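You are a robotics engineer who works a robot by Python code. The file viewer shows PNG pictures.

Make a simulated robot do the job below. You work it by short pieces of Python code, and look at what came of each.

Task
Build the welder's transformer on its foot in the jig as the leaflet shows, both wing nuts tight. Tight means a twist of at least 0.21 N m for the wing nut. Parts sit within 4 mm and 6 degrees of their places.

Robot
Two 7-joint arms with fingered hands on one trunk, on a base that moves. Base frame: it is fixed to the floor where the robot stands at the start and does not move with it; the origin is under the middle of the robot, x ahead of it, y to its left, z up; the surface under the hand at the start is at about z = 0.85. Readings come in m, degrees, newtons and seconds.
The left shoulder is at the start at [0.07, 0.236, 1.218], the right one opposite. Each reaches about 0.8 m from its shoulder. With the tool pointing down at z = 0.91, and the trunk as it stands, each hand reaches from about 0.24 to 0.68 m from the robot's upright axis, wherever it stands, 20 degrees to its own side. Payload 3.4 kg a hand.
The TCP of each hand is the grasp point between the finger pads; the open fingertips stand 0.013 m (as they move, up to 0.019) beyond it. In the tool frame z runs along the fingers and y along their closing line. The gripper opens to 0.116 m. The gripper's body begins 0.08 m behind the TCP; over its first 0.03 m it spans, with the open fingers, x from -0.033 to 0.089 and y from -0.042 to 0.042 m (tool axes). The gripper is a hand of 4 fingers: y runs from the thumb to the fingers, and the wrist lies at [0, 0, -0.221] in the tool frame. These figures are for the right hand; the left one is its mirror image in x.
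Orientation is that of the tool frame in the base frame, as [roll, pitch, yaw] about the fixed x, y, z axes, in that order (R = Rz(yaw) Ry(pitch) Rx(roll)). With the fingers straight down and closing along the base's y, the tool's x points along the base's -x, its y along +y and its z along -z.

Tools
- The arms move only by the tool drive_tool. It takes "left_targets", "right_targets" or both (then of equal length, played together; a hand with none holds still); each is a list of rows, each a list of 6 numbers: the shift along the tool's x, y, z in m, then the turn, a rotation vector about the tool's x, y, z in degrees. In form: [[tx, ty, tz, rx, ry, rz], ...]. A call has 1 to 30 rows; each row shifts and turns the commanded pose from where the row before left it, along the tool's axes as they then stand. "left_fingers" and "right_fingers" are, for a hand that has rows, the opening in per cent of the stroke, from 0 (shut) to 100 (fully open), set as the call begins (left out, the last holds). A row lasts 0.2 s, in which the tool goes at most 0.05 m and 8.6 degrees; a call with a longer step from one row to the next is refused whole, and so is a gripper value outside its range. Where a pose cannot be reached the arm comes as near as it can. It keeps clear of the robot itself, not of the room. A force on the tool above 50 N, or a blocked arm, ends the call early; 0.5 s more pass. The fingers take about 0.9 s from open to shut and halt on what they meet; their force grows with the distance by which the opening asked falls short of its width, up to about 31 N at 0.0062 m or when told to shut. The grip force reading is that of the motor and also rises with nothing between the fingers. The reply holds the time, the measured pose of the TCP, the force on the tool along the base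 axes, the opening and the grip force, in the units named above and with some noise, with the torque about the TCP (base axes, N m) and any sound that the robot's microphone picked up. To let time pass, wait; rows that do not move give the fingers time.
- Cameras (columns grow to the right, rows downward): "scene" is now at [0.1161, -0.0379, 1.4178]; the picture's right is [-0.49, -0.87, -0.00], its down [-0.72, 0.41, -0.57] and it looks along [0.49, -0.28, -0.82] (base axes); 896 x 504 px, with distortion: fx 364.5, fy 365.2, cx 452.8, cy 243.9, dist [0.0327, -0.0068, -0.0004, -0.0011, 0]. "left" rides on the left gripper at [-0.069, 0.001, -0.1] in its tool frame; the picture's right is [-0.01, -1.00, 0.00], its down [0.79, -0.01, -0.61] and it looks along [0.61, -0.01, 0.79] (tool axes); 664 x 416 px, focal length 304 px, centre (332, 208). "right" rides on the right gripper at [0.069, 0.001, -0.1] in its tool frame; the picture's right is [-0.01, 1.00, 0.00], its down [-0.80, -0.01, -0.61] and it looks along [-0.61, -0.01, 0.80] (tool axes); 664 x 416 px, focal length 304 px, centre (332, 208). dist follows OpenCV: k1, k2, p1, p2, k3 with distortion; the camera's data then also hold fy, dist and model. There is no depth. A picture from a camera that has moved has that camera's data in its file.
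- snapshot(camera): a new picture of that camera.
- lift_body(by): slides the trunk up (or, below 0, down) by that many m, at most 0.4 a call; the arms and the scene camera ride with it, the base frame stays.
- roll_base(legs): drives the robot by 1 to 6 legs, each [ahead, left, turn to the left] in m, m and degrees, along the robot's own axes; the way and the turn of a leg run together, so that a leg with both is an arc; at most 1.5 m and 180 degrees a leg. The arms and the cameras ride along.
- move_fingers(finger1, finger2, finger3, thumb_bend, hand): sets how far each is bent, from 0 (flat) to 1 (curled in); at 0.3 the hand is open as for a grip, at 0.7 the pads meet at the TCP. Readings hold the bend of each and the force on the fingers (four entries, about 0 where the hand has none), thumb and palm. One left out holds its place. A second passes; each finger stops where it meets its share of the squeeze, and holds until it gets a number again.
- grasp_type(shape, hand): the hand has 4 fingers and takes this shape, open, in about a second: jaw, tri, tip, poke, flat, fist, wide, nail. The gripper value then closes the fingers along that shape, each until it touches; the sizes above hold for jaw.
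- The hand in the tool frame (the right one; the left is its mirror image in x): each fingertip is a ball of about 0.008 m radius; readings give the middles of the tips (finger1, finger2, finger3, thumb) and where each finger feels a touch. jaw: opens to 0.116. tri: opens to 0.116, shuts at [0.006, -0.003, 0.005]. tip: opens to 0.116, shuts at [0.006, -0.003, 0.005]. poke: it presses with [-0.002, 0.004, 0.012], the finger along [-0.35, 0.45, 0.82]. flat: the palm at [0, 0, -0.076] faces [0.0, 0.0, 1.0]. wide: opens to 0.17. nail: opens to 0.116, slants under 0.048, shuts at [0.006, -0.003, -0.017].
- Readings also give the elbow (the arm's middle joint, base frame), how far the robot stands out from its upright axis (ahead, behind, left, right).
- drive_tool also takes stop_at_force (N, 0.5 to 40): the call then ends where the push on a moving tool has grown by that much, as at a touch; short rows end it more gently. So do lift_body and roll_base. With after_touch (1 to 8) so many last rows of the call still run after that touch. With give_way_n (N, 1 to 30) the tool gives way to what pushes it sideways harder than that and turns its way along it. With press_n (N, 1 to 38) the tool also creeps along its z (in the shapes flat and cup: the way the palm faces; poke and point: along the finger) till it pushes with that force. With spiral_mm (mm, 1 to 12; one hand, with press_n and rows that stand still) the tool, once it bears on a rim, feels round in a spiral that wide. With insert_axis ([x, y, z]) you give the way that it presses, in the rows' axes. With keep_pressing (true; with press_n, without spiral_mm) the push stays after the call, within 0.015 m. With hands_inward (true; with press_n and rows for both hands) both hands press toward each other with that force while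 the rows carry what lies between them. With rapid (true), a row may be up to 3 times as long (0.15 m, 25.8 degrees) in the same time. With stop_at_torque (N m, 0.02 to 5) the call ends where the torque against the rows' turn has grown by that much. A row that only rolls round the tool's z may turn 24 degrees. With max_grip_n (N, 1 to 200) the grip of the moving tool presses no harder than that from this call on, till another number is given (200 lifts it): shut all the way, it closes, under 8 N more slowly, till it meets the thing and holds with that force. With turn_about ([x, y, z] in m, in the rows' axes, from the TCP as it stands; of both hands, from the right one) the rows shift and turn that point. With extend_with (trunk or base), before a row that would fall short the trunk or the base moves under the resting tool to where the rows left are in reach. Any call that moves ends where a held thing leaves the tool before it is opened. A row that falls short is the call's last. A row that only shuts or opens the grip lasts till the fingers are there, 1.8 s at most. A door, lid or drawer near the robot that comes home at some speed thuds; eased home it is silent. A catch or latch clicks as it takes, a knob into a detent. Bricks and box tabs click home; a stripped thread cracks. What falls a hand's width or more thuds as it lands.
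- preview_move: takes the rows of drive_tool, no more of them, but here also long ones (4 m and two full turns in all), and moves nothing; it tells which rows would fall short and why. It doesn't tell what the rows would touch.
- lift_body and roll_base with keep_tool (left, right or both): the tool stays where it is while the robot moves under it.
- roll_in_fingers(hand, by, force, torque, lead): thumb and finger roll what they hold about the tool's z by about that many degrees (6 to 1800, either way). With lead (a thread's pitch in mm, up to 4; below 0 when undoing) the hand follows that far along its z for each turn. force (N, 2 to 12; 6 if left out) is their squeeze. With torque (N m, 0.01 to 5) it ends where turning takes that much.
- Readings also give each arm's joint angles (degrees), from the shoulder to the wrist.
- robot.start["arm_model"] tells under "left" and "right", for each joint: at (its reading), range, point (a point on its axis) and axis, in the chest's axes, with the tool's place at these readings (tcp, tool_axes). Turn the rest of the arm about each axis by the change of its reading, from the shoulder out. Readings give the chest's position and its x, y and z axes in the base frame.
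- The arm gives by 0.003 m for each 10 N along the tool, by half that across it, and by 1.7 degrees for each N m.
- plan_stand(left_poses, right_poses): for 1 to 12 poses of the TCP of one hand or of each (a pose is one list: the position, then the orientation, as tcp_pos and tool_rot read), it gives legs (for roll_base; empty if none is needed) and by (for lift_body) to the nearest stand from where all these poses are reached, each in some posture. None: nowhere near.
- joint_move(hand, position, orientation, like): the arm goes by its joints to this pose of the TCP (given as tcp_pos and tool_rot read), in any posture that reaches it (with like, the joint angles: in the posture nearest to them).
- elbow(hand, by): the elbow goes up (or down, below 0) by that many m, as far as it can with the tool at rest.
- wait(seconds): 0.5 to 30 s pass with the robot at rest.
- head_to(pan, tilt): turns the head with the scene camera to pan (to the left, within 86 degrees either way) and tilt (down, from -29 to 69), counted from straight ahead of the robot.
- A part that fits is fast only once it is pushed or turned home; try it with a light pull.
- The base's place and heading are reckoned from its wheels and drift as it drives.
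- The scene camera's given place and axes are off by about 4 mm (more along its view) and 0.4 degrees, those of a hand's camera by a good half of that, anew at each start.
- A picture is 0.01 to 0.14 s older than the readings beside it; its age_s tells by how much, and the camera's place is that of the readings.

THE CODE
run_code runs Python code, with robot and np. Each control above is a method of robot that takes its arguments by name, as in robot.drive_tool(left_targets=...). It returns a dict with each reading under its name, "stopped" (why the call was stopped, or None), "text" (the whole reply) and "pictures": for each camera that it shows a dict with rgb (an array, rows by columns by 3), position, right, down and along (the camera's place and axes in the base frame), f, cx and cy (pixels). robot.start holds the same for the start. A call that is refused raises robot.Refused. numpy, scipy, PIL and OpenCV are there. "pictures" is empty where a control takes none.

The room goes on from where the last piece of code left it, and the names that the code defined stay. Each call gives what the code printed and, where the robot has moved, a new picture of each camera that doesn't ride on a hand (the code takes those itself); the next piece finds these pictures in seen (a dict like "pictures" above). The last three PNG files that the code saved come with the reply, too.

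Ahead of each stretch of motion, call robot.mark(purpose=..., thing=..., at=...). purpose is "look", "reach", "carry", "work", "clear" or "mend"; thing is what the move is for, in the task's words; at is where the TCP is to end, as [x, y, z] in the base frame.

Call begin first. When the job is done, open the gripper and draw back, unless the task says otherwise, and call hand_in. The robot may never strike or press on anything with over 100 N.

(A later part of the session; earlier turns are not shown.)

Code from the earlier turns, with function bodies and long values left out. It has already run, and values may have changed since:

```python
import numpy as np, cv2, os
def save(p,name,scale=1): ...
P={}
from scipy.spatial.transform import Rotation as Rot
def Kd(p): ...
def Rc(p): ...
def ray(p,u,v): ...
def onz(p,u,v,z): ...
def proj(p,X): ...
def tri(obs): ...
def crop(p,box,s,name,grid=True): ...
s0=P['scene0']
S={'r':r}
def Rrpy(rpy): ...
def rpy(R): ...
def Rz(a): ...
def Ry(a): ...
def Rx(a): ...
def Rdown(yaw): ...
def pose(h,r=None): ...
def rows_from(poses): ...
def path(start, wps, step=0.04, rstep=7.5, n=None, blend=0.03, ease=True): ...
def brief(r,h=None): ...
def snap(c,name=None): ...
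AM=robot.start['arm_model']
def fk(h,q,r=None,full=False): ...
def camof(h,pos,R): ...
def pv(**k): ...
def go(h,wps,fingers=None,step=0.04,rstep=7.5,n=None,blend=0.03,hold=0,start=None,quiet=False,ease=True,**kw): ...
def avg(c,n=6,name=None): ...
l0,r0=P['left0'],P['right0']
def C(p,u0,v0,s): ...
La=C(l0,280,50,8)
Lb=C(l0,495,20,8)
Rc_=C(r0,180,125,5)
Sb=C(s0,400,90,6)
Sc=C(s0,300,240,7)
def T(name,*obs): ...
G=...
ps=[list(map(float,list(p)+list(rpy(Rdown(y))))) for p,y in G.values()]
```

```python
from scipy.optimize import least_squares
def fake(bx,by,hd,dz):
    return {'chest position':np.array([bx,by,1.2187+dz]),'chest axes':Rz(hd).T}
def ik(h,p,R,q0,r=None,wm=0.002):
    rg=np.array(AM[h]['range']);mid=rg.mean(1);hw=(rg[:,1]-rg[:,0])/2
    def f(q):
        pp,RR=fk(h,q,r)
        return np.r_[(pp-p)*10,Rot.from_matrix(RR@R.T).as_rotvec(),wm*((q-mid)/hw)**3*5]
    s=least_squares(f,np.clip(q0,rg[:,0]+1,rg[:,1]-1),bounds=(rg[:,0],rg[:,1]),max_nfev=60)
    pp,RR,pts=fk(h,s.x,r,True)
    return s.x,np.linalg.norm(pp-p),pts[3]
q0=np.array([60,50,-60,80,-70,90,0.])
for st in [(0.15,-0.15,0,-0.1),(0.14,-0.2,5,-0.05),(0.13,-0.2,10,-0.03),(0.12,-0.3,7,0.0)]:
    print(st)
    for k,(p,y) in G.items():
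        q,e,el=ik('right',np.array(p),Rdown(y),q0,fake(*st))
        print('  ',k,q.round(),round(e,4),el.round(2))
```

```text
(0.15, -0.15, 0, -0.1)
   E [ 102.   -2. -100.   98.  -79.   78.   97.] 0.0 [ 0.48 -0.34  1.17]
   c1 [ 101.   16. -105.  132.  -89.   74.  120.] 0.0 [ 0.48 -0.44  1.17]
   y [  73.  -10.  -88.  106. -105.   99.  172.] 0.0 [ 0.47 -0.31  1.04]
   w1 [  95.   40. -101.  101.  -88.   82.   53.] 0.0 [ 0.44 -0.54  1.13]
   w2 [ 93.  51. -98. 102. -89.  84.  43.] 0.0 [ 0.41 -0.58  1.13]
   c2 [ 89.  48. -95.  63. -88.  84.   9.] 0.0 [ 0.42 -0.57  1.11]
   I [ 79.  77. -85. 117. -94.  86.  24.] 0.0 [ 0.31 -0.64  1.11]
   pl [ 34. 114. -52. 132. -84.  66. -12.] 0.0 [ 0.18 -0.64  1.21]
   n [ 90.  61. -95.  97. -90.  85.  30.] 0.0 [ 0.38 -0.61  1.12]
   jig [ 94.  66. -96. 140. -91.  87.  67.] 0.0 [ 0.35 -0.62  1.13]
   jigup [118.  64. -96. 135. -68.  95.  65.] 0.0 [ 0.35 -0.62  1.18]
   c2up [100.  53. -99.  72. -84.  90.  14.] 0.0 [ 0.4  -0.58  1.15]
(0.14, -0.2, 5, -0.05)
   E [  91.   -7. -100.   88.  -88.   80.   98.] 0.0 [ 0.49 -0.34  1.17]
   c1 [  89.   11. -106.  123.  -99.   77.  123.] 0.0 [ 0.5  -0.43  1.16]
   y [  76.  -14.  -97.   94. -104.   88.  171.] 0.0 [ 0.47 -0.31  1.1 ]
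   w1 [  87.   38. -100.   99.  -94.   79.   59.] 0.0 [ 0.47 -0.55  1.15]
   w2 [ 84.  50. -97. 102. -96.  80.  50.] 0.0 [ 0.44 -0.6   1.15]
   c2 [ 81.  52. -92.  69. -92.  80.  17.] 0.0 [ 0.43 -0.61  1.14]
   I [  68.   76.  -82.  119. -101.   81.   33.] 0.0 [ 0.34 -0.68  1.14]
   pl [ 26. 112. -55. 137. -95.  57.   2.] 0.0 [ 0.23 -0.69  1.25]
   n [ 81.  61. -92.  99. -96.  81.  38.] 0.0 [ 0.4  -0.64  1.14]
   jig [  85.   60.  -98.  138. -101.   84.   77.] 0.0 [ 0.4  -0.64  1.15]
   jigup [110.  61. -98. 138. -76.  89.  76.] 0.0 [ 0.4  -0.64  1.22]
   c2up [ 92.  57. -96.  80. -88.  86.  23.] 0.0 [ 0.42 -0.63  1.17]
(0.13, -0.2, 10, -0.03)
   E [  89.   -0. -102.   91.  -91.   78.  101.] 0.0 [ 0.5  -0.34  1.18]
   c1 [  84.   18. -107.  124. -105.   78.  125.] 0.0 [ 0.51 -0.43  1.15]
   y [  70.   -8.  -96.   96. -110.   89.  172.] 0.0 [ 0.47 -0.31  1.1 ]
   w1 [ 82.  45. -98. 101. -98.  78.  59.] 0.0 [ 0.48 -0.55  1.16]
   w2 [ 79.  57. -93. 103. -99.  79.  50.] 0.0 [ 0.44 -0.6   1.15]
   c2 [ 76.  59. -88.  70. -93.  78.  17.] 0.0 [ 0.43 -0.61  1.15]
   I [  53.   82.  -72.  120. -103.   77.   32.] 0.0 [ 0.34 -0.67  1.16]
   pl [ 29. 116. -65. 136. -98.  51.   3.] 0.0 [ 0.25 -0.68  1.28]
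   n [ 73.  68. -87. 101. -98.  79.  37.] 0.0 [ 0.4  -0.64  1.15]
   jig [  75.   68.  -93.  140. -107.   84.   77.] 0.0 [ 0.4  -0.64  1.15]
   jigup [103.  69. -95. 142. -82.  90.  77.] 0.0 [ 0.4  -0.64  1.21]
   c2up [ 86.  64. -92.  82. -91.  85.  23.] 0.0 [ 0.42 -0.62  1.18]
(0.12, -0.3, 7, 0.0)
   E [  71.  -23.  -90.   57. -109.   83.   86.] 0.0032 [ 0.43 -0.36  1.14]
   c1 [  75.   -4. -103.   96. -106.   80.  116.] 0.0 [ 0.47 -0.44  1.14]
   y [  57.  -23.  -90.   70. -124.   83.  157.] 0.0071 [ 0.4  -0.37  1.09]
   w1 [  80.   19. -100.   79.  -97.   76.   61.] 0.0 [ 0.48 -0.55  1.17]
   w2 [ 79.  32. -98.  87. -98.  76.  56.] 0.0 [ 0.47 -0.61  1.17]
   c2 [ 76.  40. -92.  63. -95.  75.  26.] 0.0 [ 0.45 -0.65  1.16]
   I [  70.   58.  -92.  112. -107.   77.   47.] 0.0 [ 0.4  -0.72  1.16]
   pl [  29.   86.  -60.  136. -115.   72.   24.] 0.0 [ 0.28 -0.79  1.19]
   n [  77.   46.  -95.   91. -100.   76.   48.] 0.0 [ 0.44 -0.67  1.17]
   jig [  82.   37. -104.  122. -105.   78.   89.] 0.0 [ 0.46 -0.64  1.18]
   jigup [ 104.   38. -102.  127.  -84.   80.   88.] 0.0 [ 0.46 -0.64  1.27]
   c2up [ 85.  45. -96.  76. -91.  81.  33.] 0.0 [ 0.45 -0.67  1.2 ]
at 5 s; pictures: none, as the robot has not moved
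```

```python
G2=dict(E=G['E'],y=G['y'],y2=([.368,-.023,.862],213),c1=G['c1'],c2=G['c2'],pl=G['pl'],jig=G['jig'],jig2=([.472,-.386,.955],96),jigup=G['jigup'])
for st in [(0.11,-0.17,0,-0.06),(0.11,-0.17,-8,-0.06),(0.10,-0.2,7,-0.06),(0.10,-0.14,7,-0.06),(0.10,-0.23,0,-0.04)]:
    print(st)
    for k,(p,y) in G2.items():
        q,e,el=ik('right',np.array(p),Rdown(y),q0,fake(*st))
        print('  ',k,q.round(),round(e,4),el.round(2))
```

```text
(0.11, -0.17, 0, -0.06)
   E [  92.   -7. -100.   85.  -87.   80.   90.] 0.0 [ 0.45 -0.34  1.17]
   y [ 82. -12. -98.  95. -98.  84. 165.] 0.0 [ 0.44 -0.32  1.12]
   y2 [  85.  -13. -100.   95.  -95.   81.  -14.] 0.0 [ 0.44 -0.32  1.13]
   c1 [  92.   14. -106.  121.  -96.   76.  113.] 0.0 [ 0.45 -0.45  1.16]
   c2 [ 83.  34. -92.  41. -89.  81.   2.] 0.0 [ 0.42 -0.53  1.13]
   pl [ 10. 102. -31. 125. -92.  66.  -5.] 0.0 [ 0.19 -0.67  1.21]
   jig [ 88.  57. -98. 129. -97.  83.  66.] 0.0 [ 0.35 -0.62  1.15]
   jig2 [ 99.  67. -96. 130. -86.  89.  57.] 0.0 [ 0.31 -0.64  1.18]
   jigup [111.  57. -99. 129. -76.  89.  65.] 0.0 [ 0.34 -0.62  1.22]
(0.11, -0.17, -8, -0.06)
   E [ 90. -17. -98.  76. -88.  83.  83.] 0.0 [ 0.41 -0.34  1.15]
   y [  79.  -20.  -97.   88. -100.   86.  158.] 0.0 [ 0.4  -0.33  1.11]
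   y2 [ 82. -21. -99.  88. -98.  84. -21.] 0.0 [ 0.4  -0.32  1.12]
   c1 [  91.    6. -105.  114.  -95.   76.  106.] 0.0 [ 0.42 -0.45  1.16]
   c2 [  81.    9.  -81.   12. -100.   81.  -11.] 0.002 [ 0.41 -0.46  1.12]
   pl [  64.   81.  -77.  119. -100.   81.   -6.] 0.0 [ 0.17 -0.68  1.13]
   jig [  92.   44. -101.  121.  -94.   81.   63.] 0.0 [ 0.33 -0.61  1.16]
   jig2 [ 103.   53. -100.  122.  -84.   86.   55.] 0.0 [ 0.3  -0.64  1.2 ]
   jigup [ 112.   44. -101.  121.  -74.   86.   60.] 0.0 [ 0.32 -0.61  1.23]
(0.1, -0.2, 7, -0.06)
   E [  93.   -4. -100.   83.  -86.   80.   93.] 0.0 [ 0.46 -0.35  1.17]
   y [ 83. -11. -98.  92. -97.  83. 167.] 0.0 [ 0.45 -0.32  1.12]
   y2 [  86.  -11. -100.   92.  -94.   80.  -13.] 0.0 [ 0.45 -0.31  1.14]
   c1 [  92.   16. -106.  120.  -96.   76.  117.] 0.0 [ 0.47 -0.44  1.16]
   c2 [ 82.  46. -92.  55. -90.  81.  10.] 0.0 [ 0.42 -0.58  1.13]
   pl [ 22. 110. -47. 131. -91.  60.   0.] 0.0 [ 0.22 -0.69  1.24]
   jig [ 87.  61. -97. 132. -98.  84.  72.] 0.0 [ 0.38 -0.63  1.15]
   jig2 [ 97.  72. -93. 134. -86.  91.  63.] 0.0 [ 0.34 -0.66  1.17]
   jigup [110.  61. -98. 131. -76.  91.  71.] 0.0 [ 0.37 -0.63  1.21]
(0.1, -0.14, 7, -0.06)
   E [  95.    8. -102.   98.  -86.   78.   94.] 0.0 [ 0.47 -0.34  1.18]
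   y [  85.    1. -100.  107.  -98.   82.  171.] 0.0 [ 0.46 -0.31  1.13]
   y2 [  90.    0. -103.  107.  -94.   77.   -9.] 0.0 [ 0.46 -0.3   1.15]
   c1 [  90.   30. -106.  130. -100.   78.  114.] 0.0 [ 0.46 -0.45  1.15]
   c2 [ 82.  48. -91.  46. -89.  81.   0.] 0.0 [ 0.42 -0.52  1.13]
   pl [ 31. 114. -59. 124. -86.  58. -14.] 0.0 [ 0.2  -0.63  1.24]
   jig [ 77.  75. -87. 135. -99.  86.  61.] 0.0 [ 0.32 -0.61  1.14]
   jig2 [ 82.  84. -78. 134. -88.  93.  51.] 0.0 [ 0.28 -0.62  1.16]
   jigup [105.  75. -92. 134. -79.  96.  61.] 0.0 [ 0.32 -0.61  1.18]
(0.1, -0.23, 0, -0.04)
   E [ 84. -20. -97.  64. -93.  83.  84.] 0.0 [ 0.41 -0.34  1.15]
   y [  65.  -23.  -90.   76. -115.   93.  155.] 0.0007 [ 0.39 -0.33  1.08]
   y2 [  65.  -23.  -90.   76. -115.   93.  -25.] 0.0006 [ 0.39 -0.33  1.08]
   c1 [  86.    3. -104.  106.  -98.   77.  111.] 0.0 [ 0.44 -0.45  1.15]
   c2 [ 81.  26. -92.  38. -90.  80.   7.] 0.0 [ 0.42 -0.56  1.14]
   pl [  47.   86.  -65.  127. -104.   77.    7.] 0.0 [ 0.21 -0.73  1.16]
   jig [  87.   43. -100.  122.  -98.   81.   74.] 0.0 [ 0.39 -0.63  1.16]
   jig2 [  99.   53. -100.  126.  -87.   84.   66.] 0.0 [ 0.35 -0.67  1.2 ]
   jigup [ 109.   43. -101.  123.  -77.   84.   72.] 0.0 [ 0.38 -0.63  1.25]
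at 5 s; pictures: none, as the robot has not moved
```

```python
robot.mark(purpose="reach",thing="E core",at=[0.406,-0.573,1.08])
r=robot.roll_base(legs=[[0.11,-0.17,0]]); brief(r); print(r['robot x, y, heading'])
if not r['stopped']:
    r=robot.lift_body(by=-0.06); brief(r)
    r=robot.head_to(pan=-12,tilt=56); S['r']=r
    print(r['robot x, y, heading'],r['chest position'])
p=avg('scene',5,'s2'); save(p,'a.png',2)
p=avg('right',5,'r2'); save(p,'b.png',2)
```

```text
t 7.6 stopped None
left pos [0.6352, 0.1916, 1.1486] rot [-179.5, 72.9, -172.9] F [0.5, -0.3, -1.1] T [0.01, 0.01, -0.01] w 0.116 gf 0.1 ff [0.0, 0.1, 0.0, 0.0, 0.1, 0.0] q [87.7, 96.5, -88.4, 136.9, -158.0, 49.3, -14.3]
right pos [0.3997, -0.5693, 1.1418] rot [-180.0, -0.2, 179.7] F [0.0, 0.5, -0.3] T [0.04, -0.01, -0.02] w 0.1156 gf 0.1 ff [0.1, 0.1, 0.1, 0.1, 0.0, 0.0] q [42.7, 120.7, -24.8, 125.7, -59.2, 93.8, 109.2]
[0.1043, -0.1698, -0.3]
t 8.8 stopped None
left pos [0.6365, 0.1905, 1.0897] rot [-179.7, 72.8, -173.0] F [0.3, -0.6, -0.7] T [0.0, 0.03, 0.02] w 0.116 gf 0.1 ff [0.1, 0.0, 0.0, 0.0, 0.1, 0.0] q [89.4, 96.5, -89.9, 136.8, -157.9, 49.4, -14.6]
right pos [0.4013, -0.5706, 1.0828] rot [179.9, -0.2, 179.7] F [-0.2, -0.1, -0.7] T [-0.03, 0.02, 0.02] w 0.1156 gf 0.1 ff [0.1, 0.0, 0.1, 0.1, 0.0, 0.0] q [42.7, 120.6, -24.7, 125.7, -59.2, 93.9, 109.3]
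[0.1043, -0.1698, -0.3] [0.1067, -0.1676, 1.157]
at 10 s; pictures: scene, a.png, b.png
```

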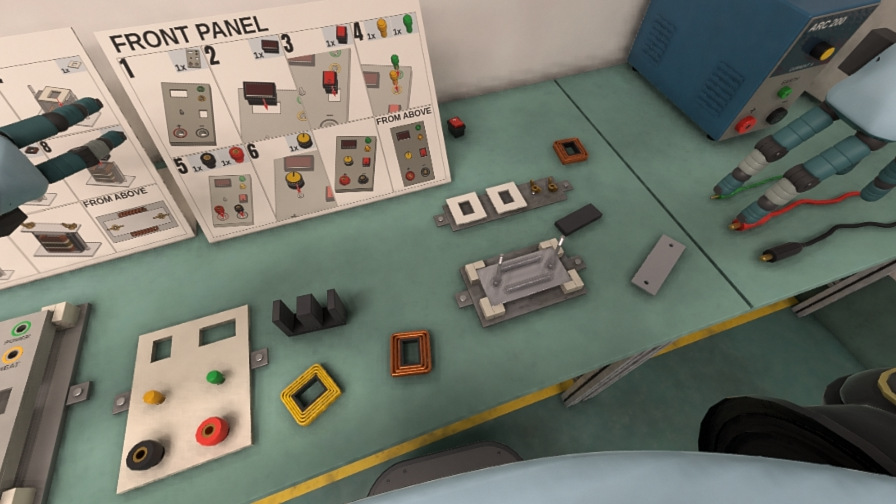

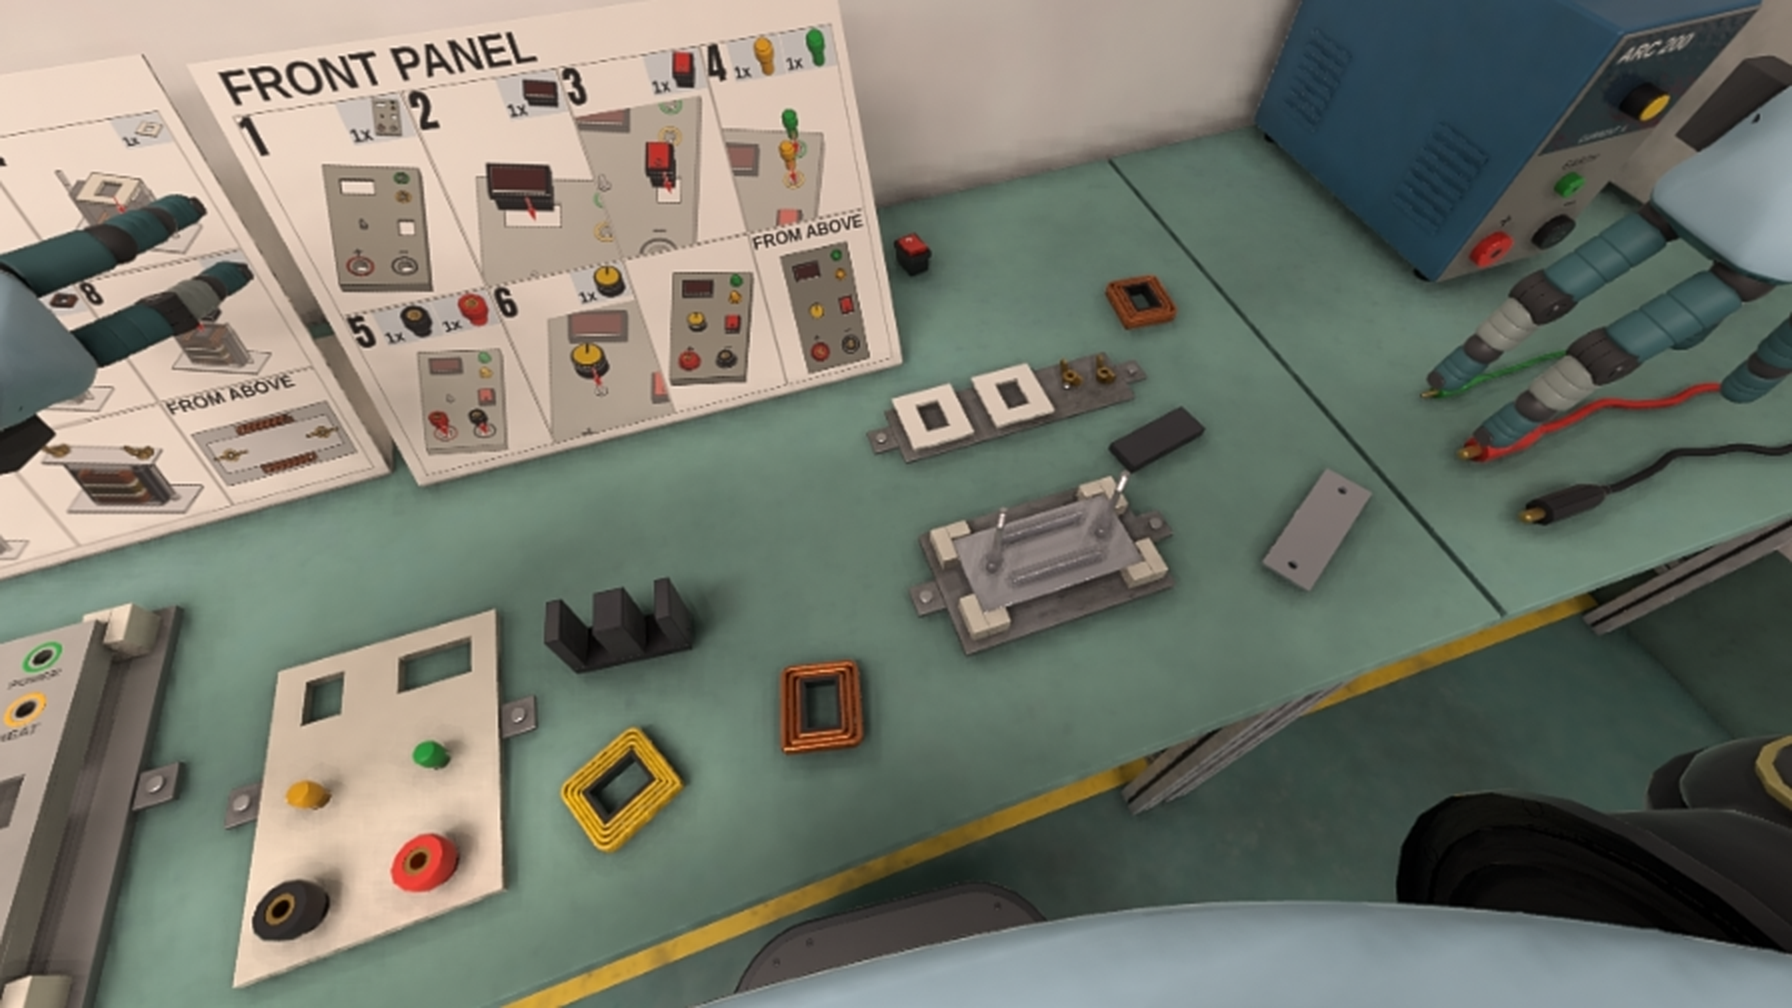

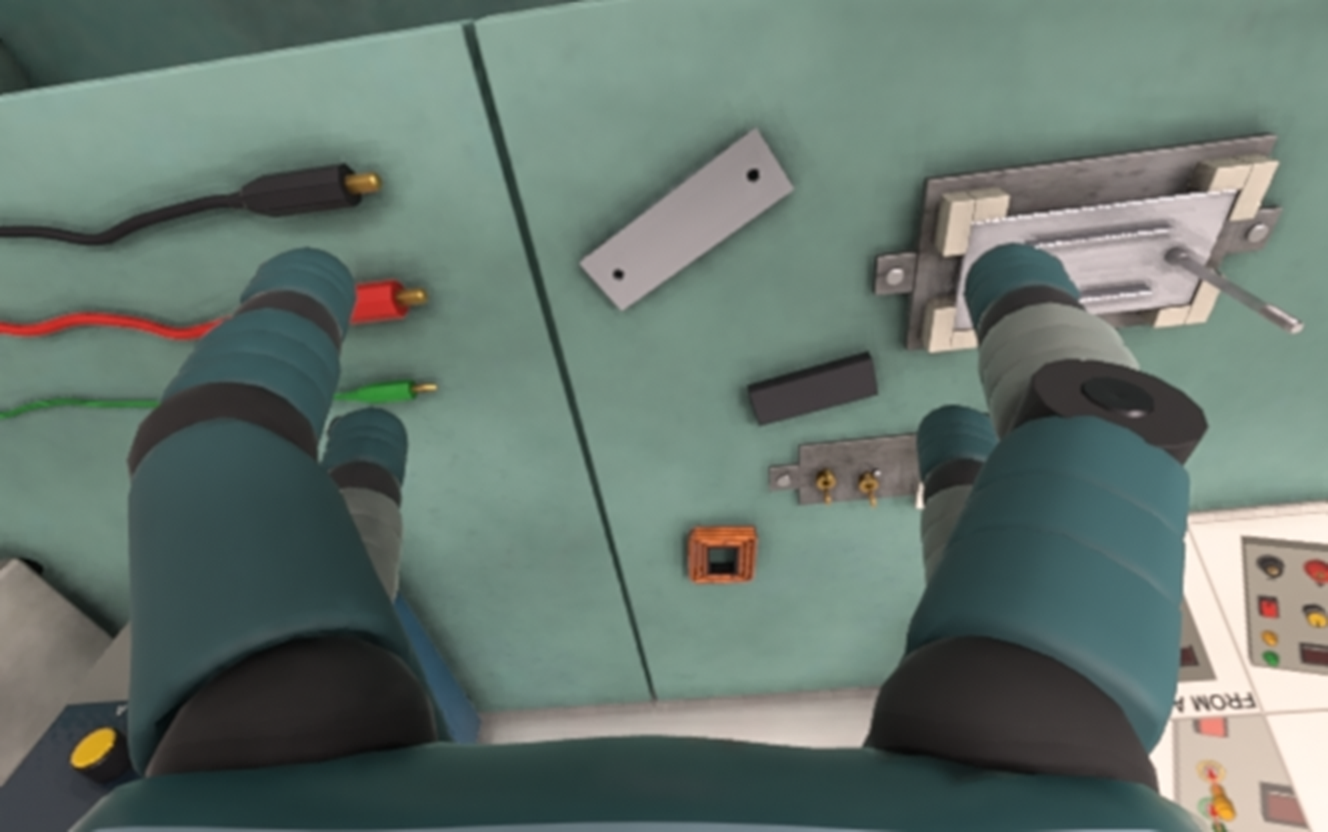

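```python
def avg(c,n=6,name=None):
    rs=[robot.snapshot(camera=c) for _ in range(n)]
    ps=[x['pictures'][c] for x in rs]
    p=dict(ps[-1]); p['rgb']=np.mean([np.asarray(q['rgb'],float) for q in ps],0).round().astype(np.uint8)
    for k in ['position','right','down','along']: p[k]=np.mean([q[k] for q in ps],0)
    p['sd']=np.std([q['position'] for q in ps],0); p['cam']=c
    if 'right_tcp_pos' in rs[0]:
        p['tcp']=np.mean([x['right_tcp_pos'] for x in rs],0)
        p['R']=Rot.from_euler('xyz',[x['right_tool_rot'] for x in rs],degrees=True).mean().as_matrix()
        p['tips']=np.mean([x['right_fingertips'] for x in rs],0)
    if name: P[name]=p
    return p
x=robot.snapshot(camera='right'); print(x.keys())
robot.mark(purpose="reach",thing="E core",at=[0.469,-0.045,0.90])
r=go('right',[(np.array([0.455,-0.40,1.01]),Rdown(85))])
p=avg('right',6,'r3'); save(p,'b.png',2); print(p['sd'],p.get('tcp'))
```

```text
dict_keys(['stopped', 'text', 'taken', 'pictures'])
t 14.1 stopped None
right pos [0.4535, -0.3998, 1.0101] rot [-179.8, -0.1, -95.2] F [0.1, -0.2, 0.2] T [-0.01, -0.04, 0.01] w 0.1156 gf 0.0 ff [0.1, 0.0, 0.0, 0.0, 0.1, 0.0] q [-20.1, 124.5, 31.2, 132.6, -61.2, 73.6, 58.7]
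  >> right joints allow a turn about the tool's z of: [130.0, -230.0]
[0. 0. 0.] None
at 14 s; pictures: scene, b.png
```

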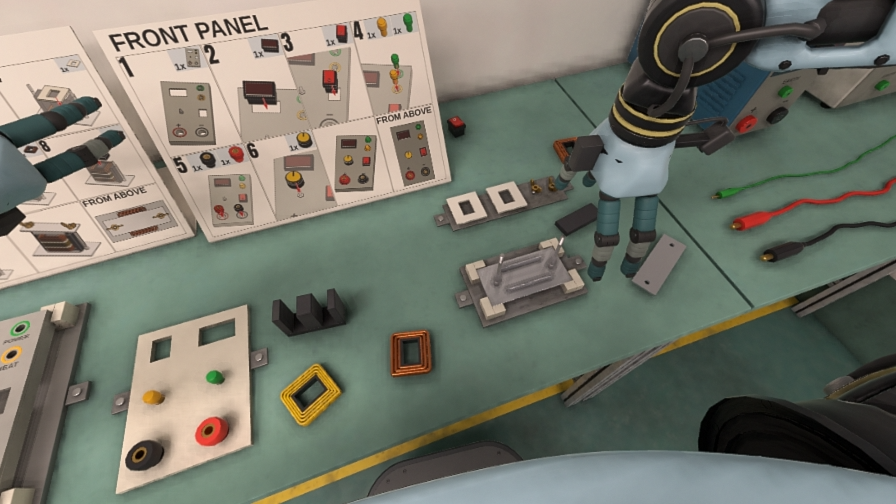

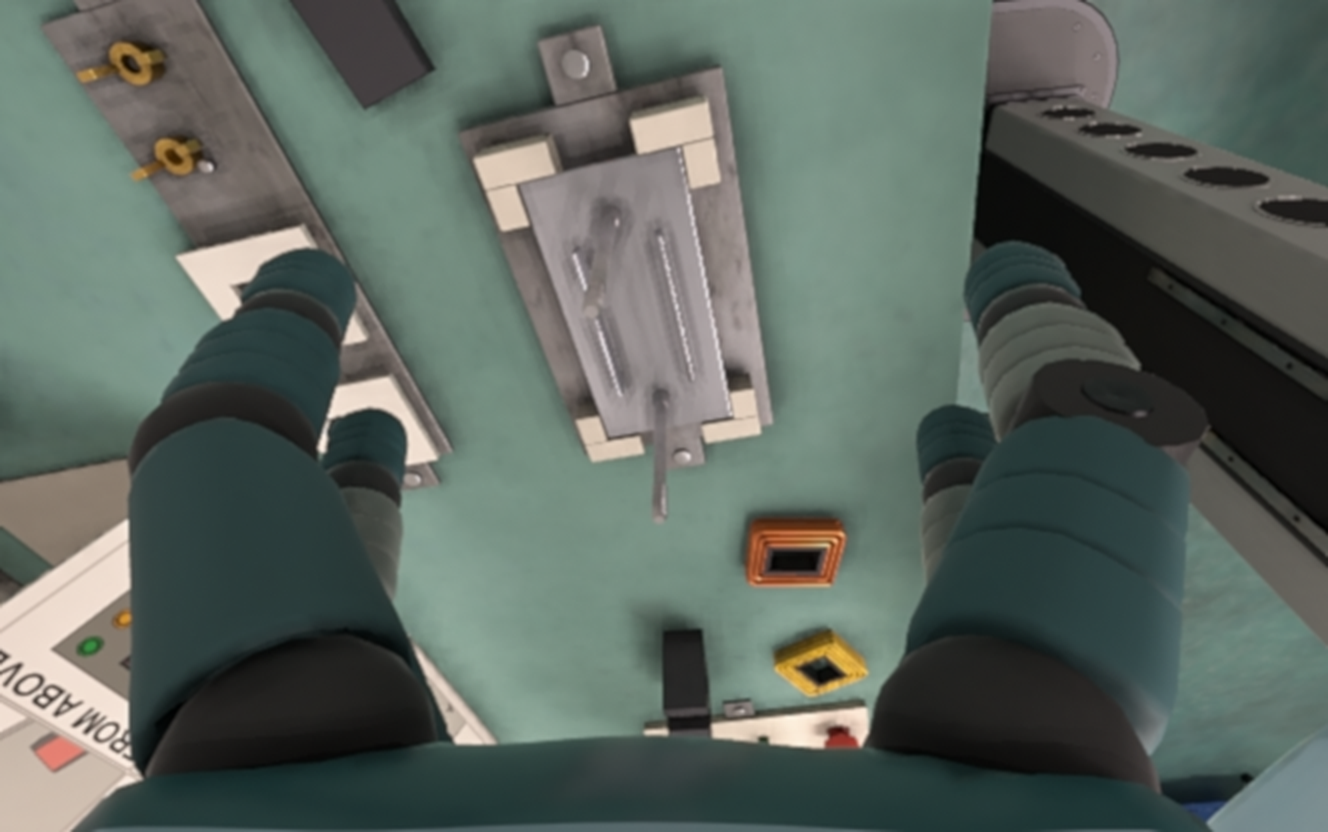

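```python
def mount(p,r):
    t,R=pose('right',r); return R.T@(p['position']-t),R.T@Rc(p)
print(mount(P['right0'],robot.start)); print(mount(P['r3'],S['r']))
rows=rows_from(path(pose('right'),[(np.array([0.467,-0.2,1.0]),Rdown(89)),(np.array([0.469,-0.055,0.96]),Rdown(91))]))
print(pv(right_targets=rows))
crop(P['r3'],(220,5,400,270),5,'a.png')
crop(P['r2'],(425,55,664,190),7,'b.png')
crop(P['s2'],(445,225,600,335),9,'c.png')
```

```text
(array([ 0.0688,  0.0006, -0.1002]), array([[-0.007 , -0.7946, -0.607 ],
       [ 1.    , -0.004 , -0.0062],
       [ 0.0026, -0.607 ,  0.7947]]))
(array([ 0.0688,  0.0008, -0.0998]), array([[-0.0084, -0.7937, -0.6084],
       [ 1.    , -0.0082, -0.0031],
       [-0.0025, -0.6084,  0.7937]]))
right hand would fall short: row 6, 7, 8, 9, 10, 11 (row 6: joint 1, 2 at its end (1 is at the shoulder); short by 0.025 m and 1.0 degrees; another posture of the arm reaches the last pose; with extend_with the robot looks for a place from which the rows are in reach)
at 14 s; pictures: scene, a.png, b.png, c.png
```

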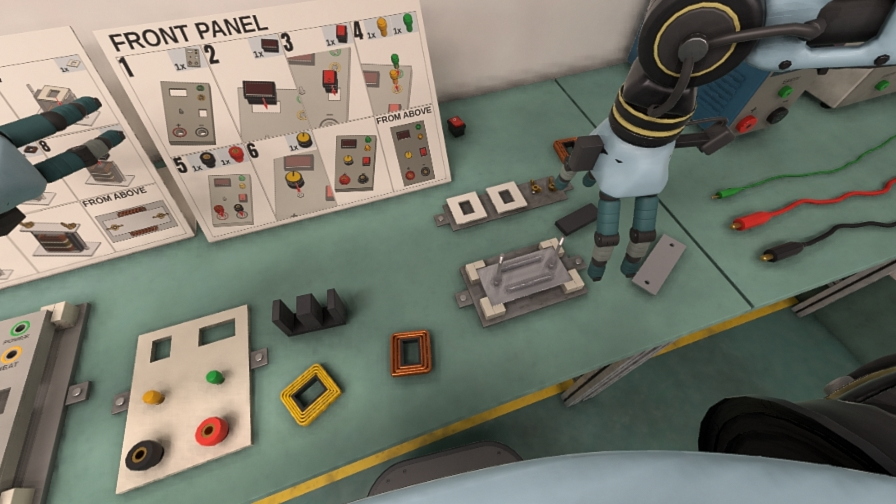

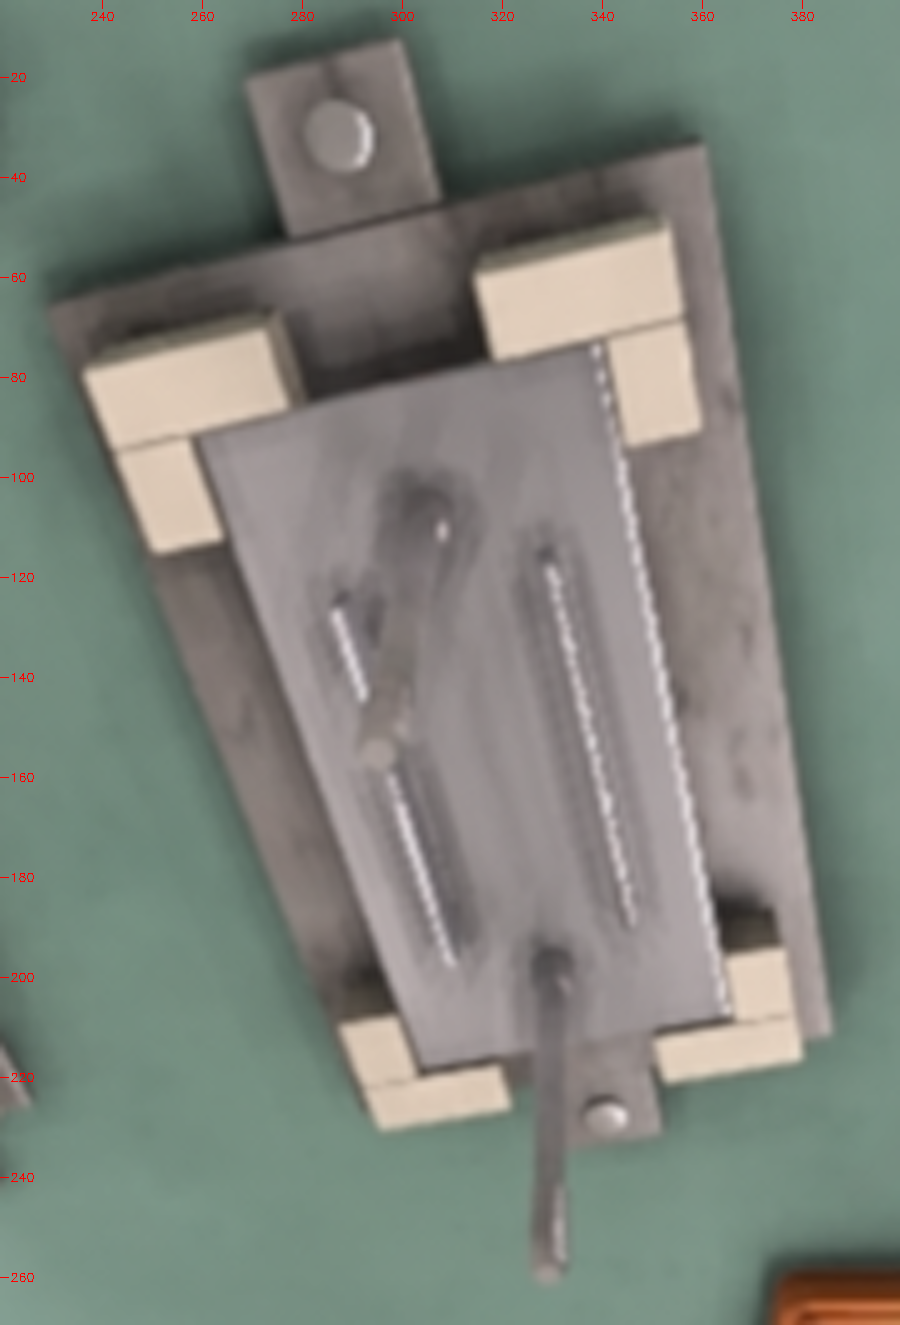

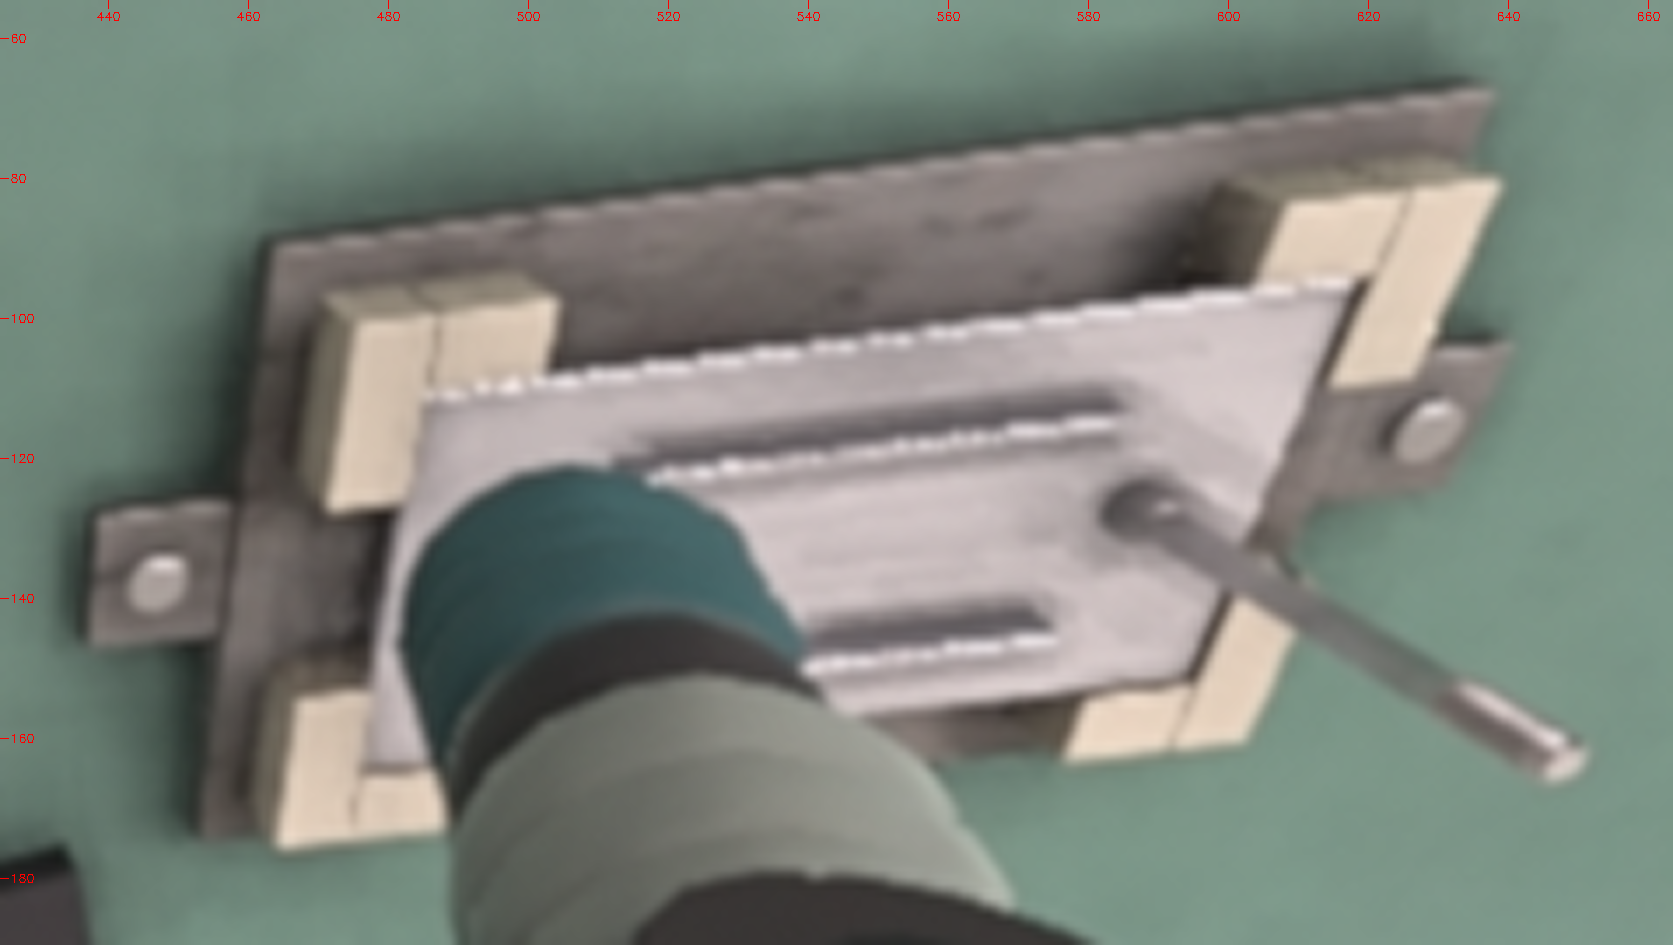

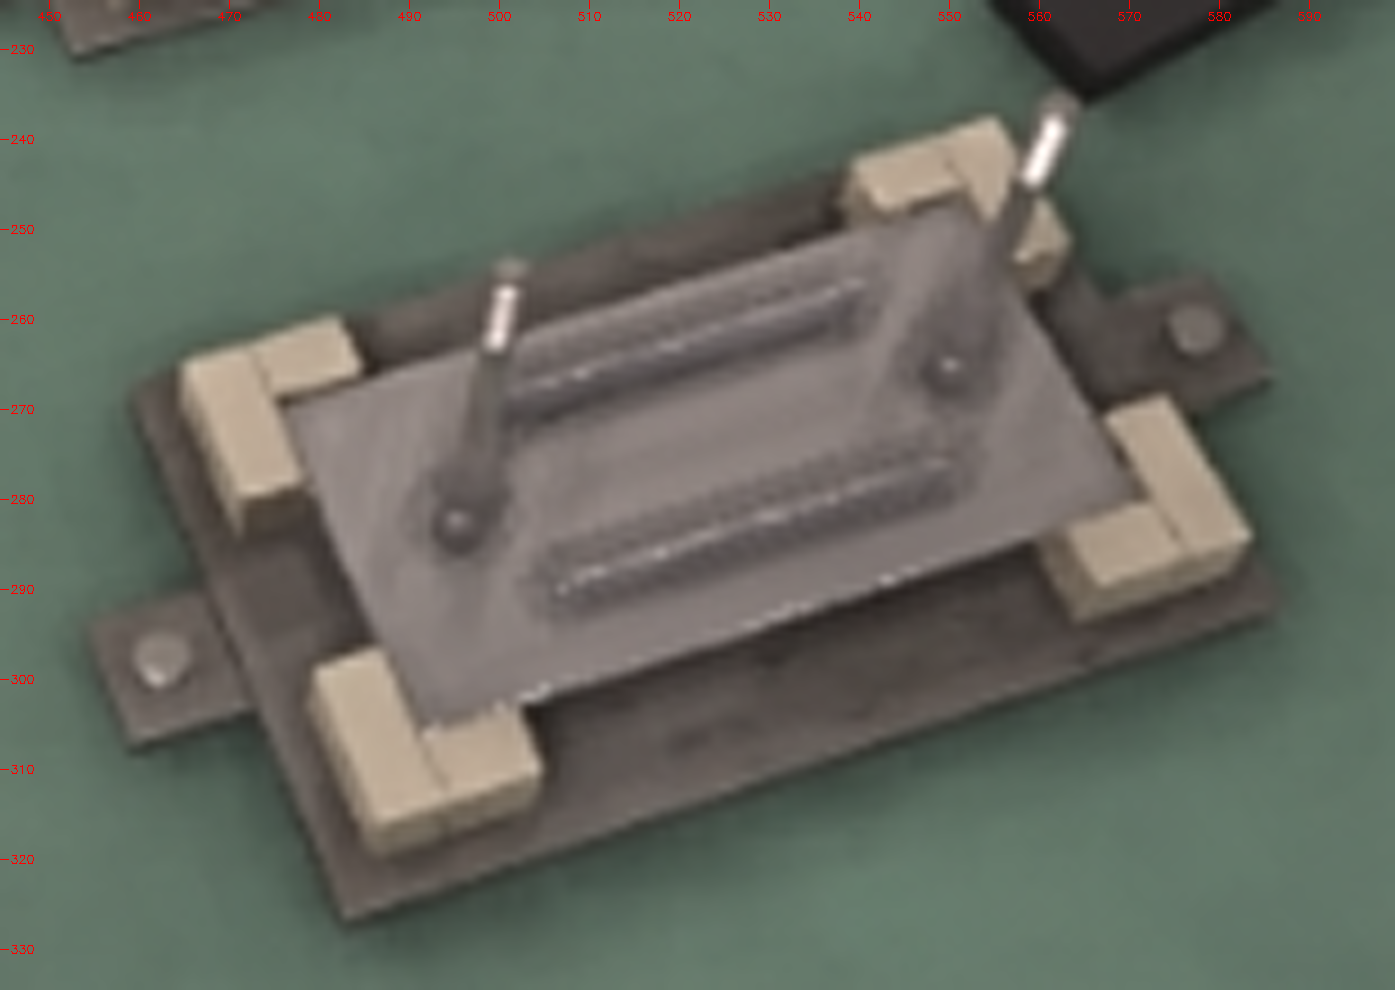

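```python
qc=np.array(S['r']['right_joint angles']); print(S['r']['right_elbow'])
for tp in [[0.469,-0.07,0.98],[0.469,-0.08,1.02],[0.467,-0.25,1.02]]:
    qt,e,el=ik('right',np.array(tp),Rdown(91),np.array([100,10,-100,100,-85,85,90.])); print(tp,qt.round(),e,el)
    for s in np.linspace(0,1,11):
        pp,RR,pts=fk('right',qc+(qt-qc)*s,None,True)
        tips=[pp+RR@np.array([a,b,.013]) for a in(-.027,.027) for b in(-.074,.074)]
        print('  ',round(s,1),pp.round(3),RR[:,2].round(2),'low',round(min(t[2] for t in tips),3),'elbow',pts[3].round(2))
```

```text
[0.2511, -0.6215, 1.303]
[0.469, -0.07, 0.98] [109.  -1. -99.  91. -71.  81.  88.] 1.7077345033614854e-06 [ 0.4347 -0.3705  1.2401]
   0.0 [ 0.451 -0.399  1.011] [ 0. -0. -1.] low 0.998 elbow [ 0.25 -0.62  1.31]
   0.1 [ 0.476 -0.433  1.027] [ 0.08  0.17 -0.98] low 1.008 elbow [ 0.21 -0.65  1.26]
   0.2 [ 0.494 -0.446  1.028] [ 0.14  0.36 -0.92] low 1.001 elbow [ 0.2  -0.67  1.21]
   0.3 [ 0.512 -0.43   1.022] [ 0.16  0.53 -0.83] low 0.983 elbow [ 0.21 -0.68  1.15]
   0.4 [ 0.53  -0.385  1.019] [ 0.11  0.68 -0.73] low 0.969 elbow [ 0.24 -0.66  1.1 ]
   0.5 [ 0.541 -0.317  1.023] [ 0.01  0.76 -0.65] low 0.967 elbow [ 0.29 -0.64  1.07]
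   0.6 [ 0.535 -0.238  1.033] [-0.12  0.76 -0.63] low 0.975 elbow [ 0.35 -0.6   1.07]
   0.7 [ 0.513 -0.163  1.038] [-0.24  0.68 -0.69] low 0.982 elbow [ 0.4  -0.55  1.09]
   0.8 [ 0.484 -0.105  1.03 ] [-0.28  0.51 -0.81] low 0.981 elbow [ 0.43 -0.49  1.13]
   0.9 [ 0.463 -0.073  1.006] [-0.2   0.27 -0.94] low 0.971 elbow [ 0.45 -0.43  1.19]
   1.0 [ 0.469 -0.07   0.98 ] [ 0.  0. -1.] low 0.967 elbow [ 0.43 -0.37  1.24]
[0.469, -0.08, 1.02] [115.   1. -98.  91. -65.  83.  86.] 1.4952877973085063e-06 [ 0.4247 -0.3804  1.2688]
   0.0 [ 0.451 -0.399  1.011] [ 0. -0. -1.] low 0.998 elbow [ 0.25 -0.62  1.31]
   0.1 [ 0.475 -0.432  1.03 ] [ 0.08  0.17 -0.98] low 1.011 elbow [ 0.21 -0.65  1.26]
   0.2 [ 0.493 -0.444  1.037] [ 0.15  0.36 -0.92] low 1.01 elbow [ 0.2  -0.67  1.21]
   0.3 [ 0.511 -0.428  1.037] [ 0.17  0.54 -0.82] low 0.998 elbow [ 0.21 -0.68  1.15]
   0.4 [ 0.528 -0.384  1.04 ] [ 0.12  0.69 -0.71] low 0.991 elbow [ 0.24 -0.67  1.11]
   0.5 [ 0.538 -0.319  1.05 ] [ 0.02  0.77 -0.63] low 0.995 elbow [ 0.29 -0.64  1.08]
   0.6 [ 0.532 -0.243  1.064] [-0.12  0.78 -0.62] low 1.008 elbow [ 0.35 -0.6   1.08]
   0.7 [ 0.51  -0.17   1.072] [-0.24  0.69 -0.68] low 1.018 elbow [ 0.4  -0.55  1.11]
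   0.8 [ 0.482 -0.114  1.066] [-0.28  0.52 -0.81] low 1.018 elbow [ 0.43 -0.5   1.16]
   0.9 [ 0.462 -0.083  1.044] [-0.2   0.28 -0.94] low 1.01 elbow [ 0.44 -0.44  1.21]
   1.0 [ 0.469 -0.08   1.02 ] [ 0.  0. -1.] low 1.007 elbow [ 0.42 -0.38  1.27]
[0.467, -0.25, 1.02] [ 117.   36. -100.  120.  -69.   85.   79.] 1.2652844065601212e-06 [ 0.3882 -0.5441  1.2577]
   0.0 [ 0.451 -0.399  1.011] [ 0. -0. -1.] low 0.998 elbow [ 0.25 -0.62  1.31]
   0.1 [ 0.461 -0.431  1.024] [ 0.06  0.1  -0.99] low 1.006 elbow [ 0.22 -0.65  1.28]
   0.2 [ 0.466 -0.444  1.029] [ 0.1   0.22 -0.97] low 1.009 elbow [ 0.19 -0.66  1.24]
   0.3 [ 0.472 -0.437  1.028] [ 0.12  0.35 -0.93] low 1.001 elbow [ 0.19 -0.67  1.2 ]
   0.4 [ 0.479 -0.411  1.027] [ 0.11  0.47 -0.88] low 0.994 elbow [ 0.2  -0.68  1.16]
   0.5 [ 0.483 -0.372  1.03 ] [ 0.06  0.55 -0.83] low 0.992 elbow [ 0.24 -0.67  1.13]
   0.6 [ 0.482 -0.327  1.035] [-0.01  0.57 -0.82] low 0.995 elbow [ 0.28 -0.66  1.12]
   0.7 [ 0.475 -0.285  1.038] [-0.08  0.53 -0.84] low 0.999 elbow [ 0.32 -0.64  1.13]
   0.8 [ 0.465 -0.254  1.035] [-0.11  0.41 -0.9 ] low 1.002 elbow [ 0.36 -0.61  1.16]
   0.9 [ 0.46  -0.241  1.027] [-0.09  0.23 -0.97] low 1.002 elbow [ 0.38 -0.58  1.21]
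   1.0 [ 0.467 -0.25   1.02 ] [-0.  0. -1.] low 1.007 elbow [ 0.39 -0.54  1.26]
at 14 s; pictures: none, as the robot has not moved
```

```python
MS=[mount(P['right0'],robot.start),mount(P['r3'],S['r'])]
tp=np.array([0.469,-0.075,1.0])
qt,e,el=ik('right',tp,Rdown(91),np.array([100,10,-100,100,-85,85,90.]))
r=robot.joint_move(hand='right',position=list(map(float,tp)),orientation=list(map(float,rpy(Rdown(91)))),like=list(map(float,qt))); S['r']=r; brief(r,'right')
p=avg('right',6,'r4'); save(p,'b.png',2); MS.append(mount(p,r)); print(MS[-1])
```

```text
t 17.8 stopped None
right pos [0.4683, -0.075, 0.9993] rot [179.8, -0.2, -89.1] F [-0.2, 0.0, -0.1] T [-0.02, -0.01, 0.0] w 0.1156 gf 0.0 ff [0.1, 0.0, 0.0, 0.1, 0.1, 0.1] q [112.1, 0.1, -98.3, 91.6, -67.9, 81.8, 87.1]
(array([ 0.0699, -0.0004, -0.101 ]), array([[-0.0075, -0.7944, -0.6074],
       [ 1.    , -0.0058, -0.0048],
       [ 0.0003, -0.6074,  0.7944]]))
at 18 s; pictures: scene, b.png
```

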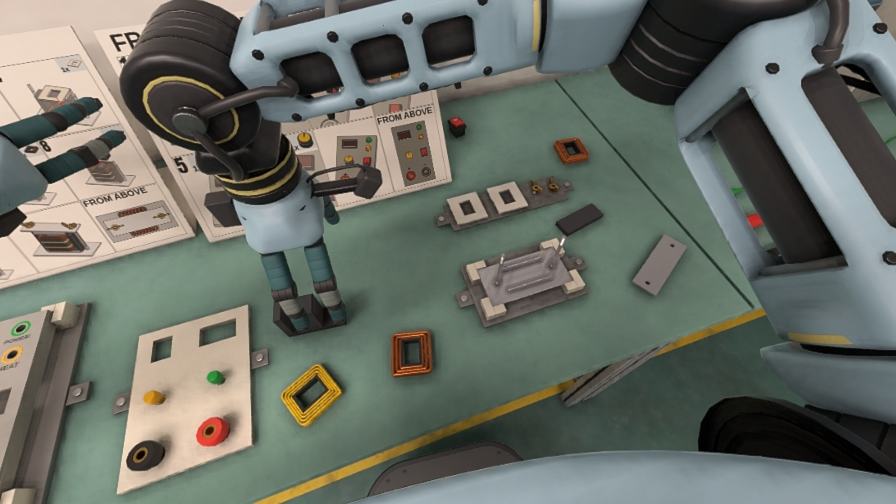

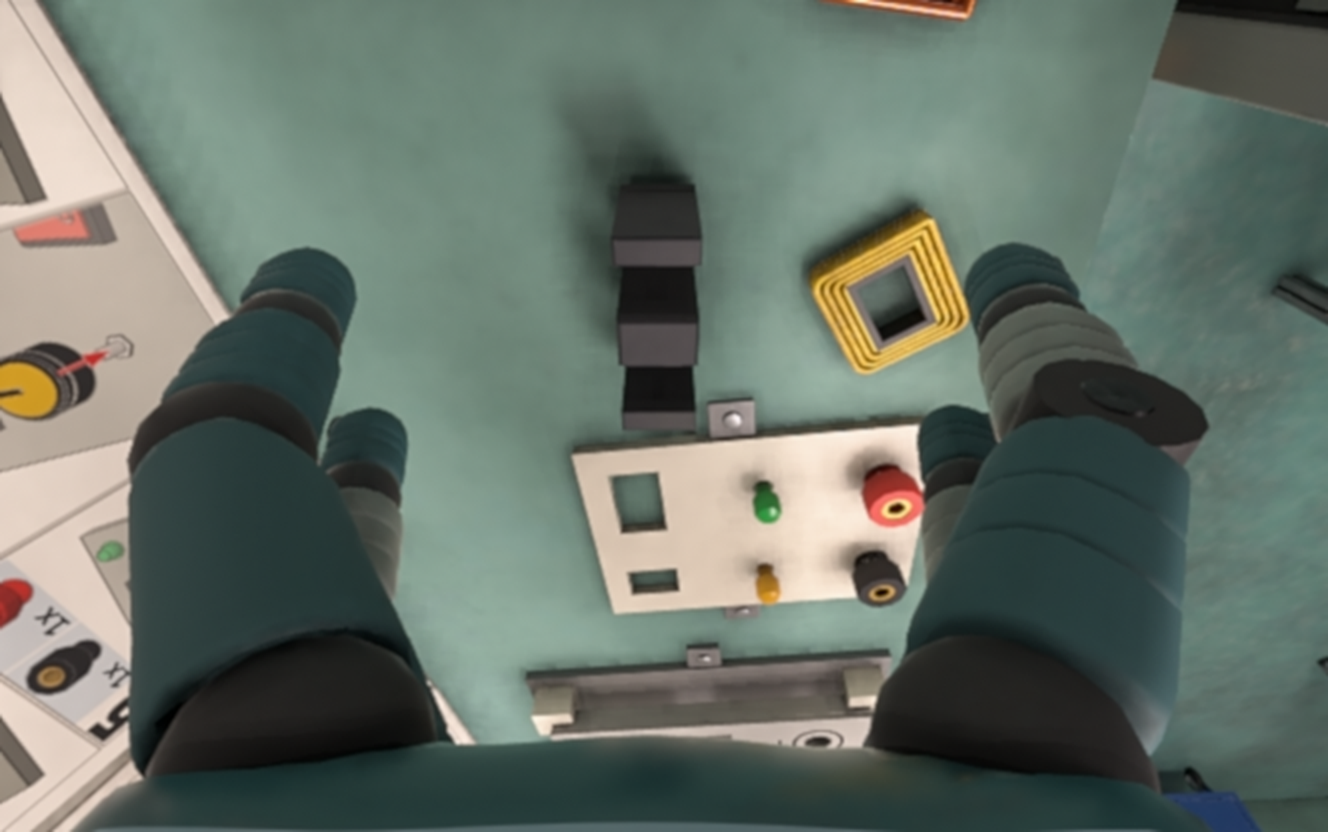

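```python
crop(P['r4'],(295,80,500,230),7,'a.png')
crop(P['r3'],(315,250,450,375),9,'b.png')
crop(P['s2'],(235,280,445,435),7,'c.png')
```

```text
at 18 s; pictures: a.png, b.png, c.png
```

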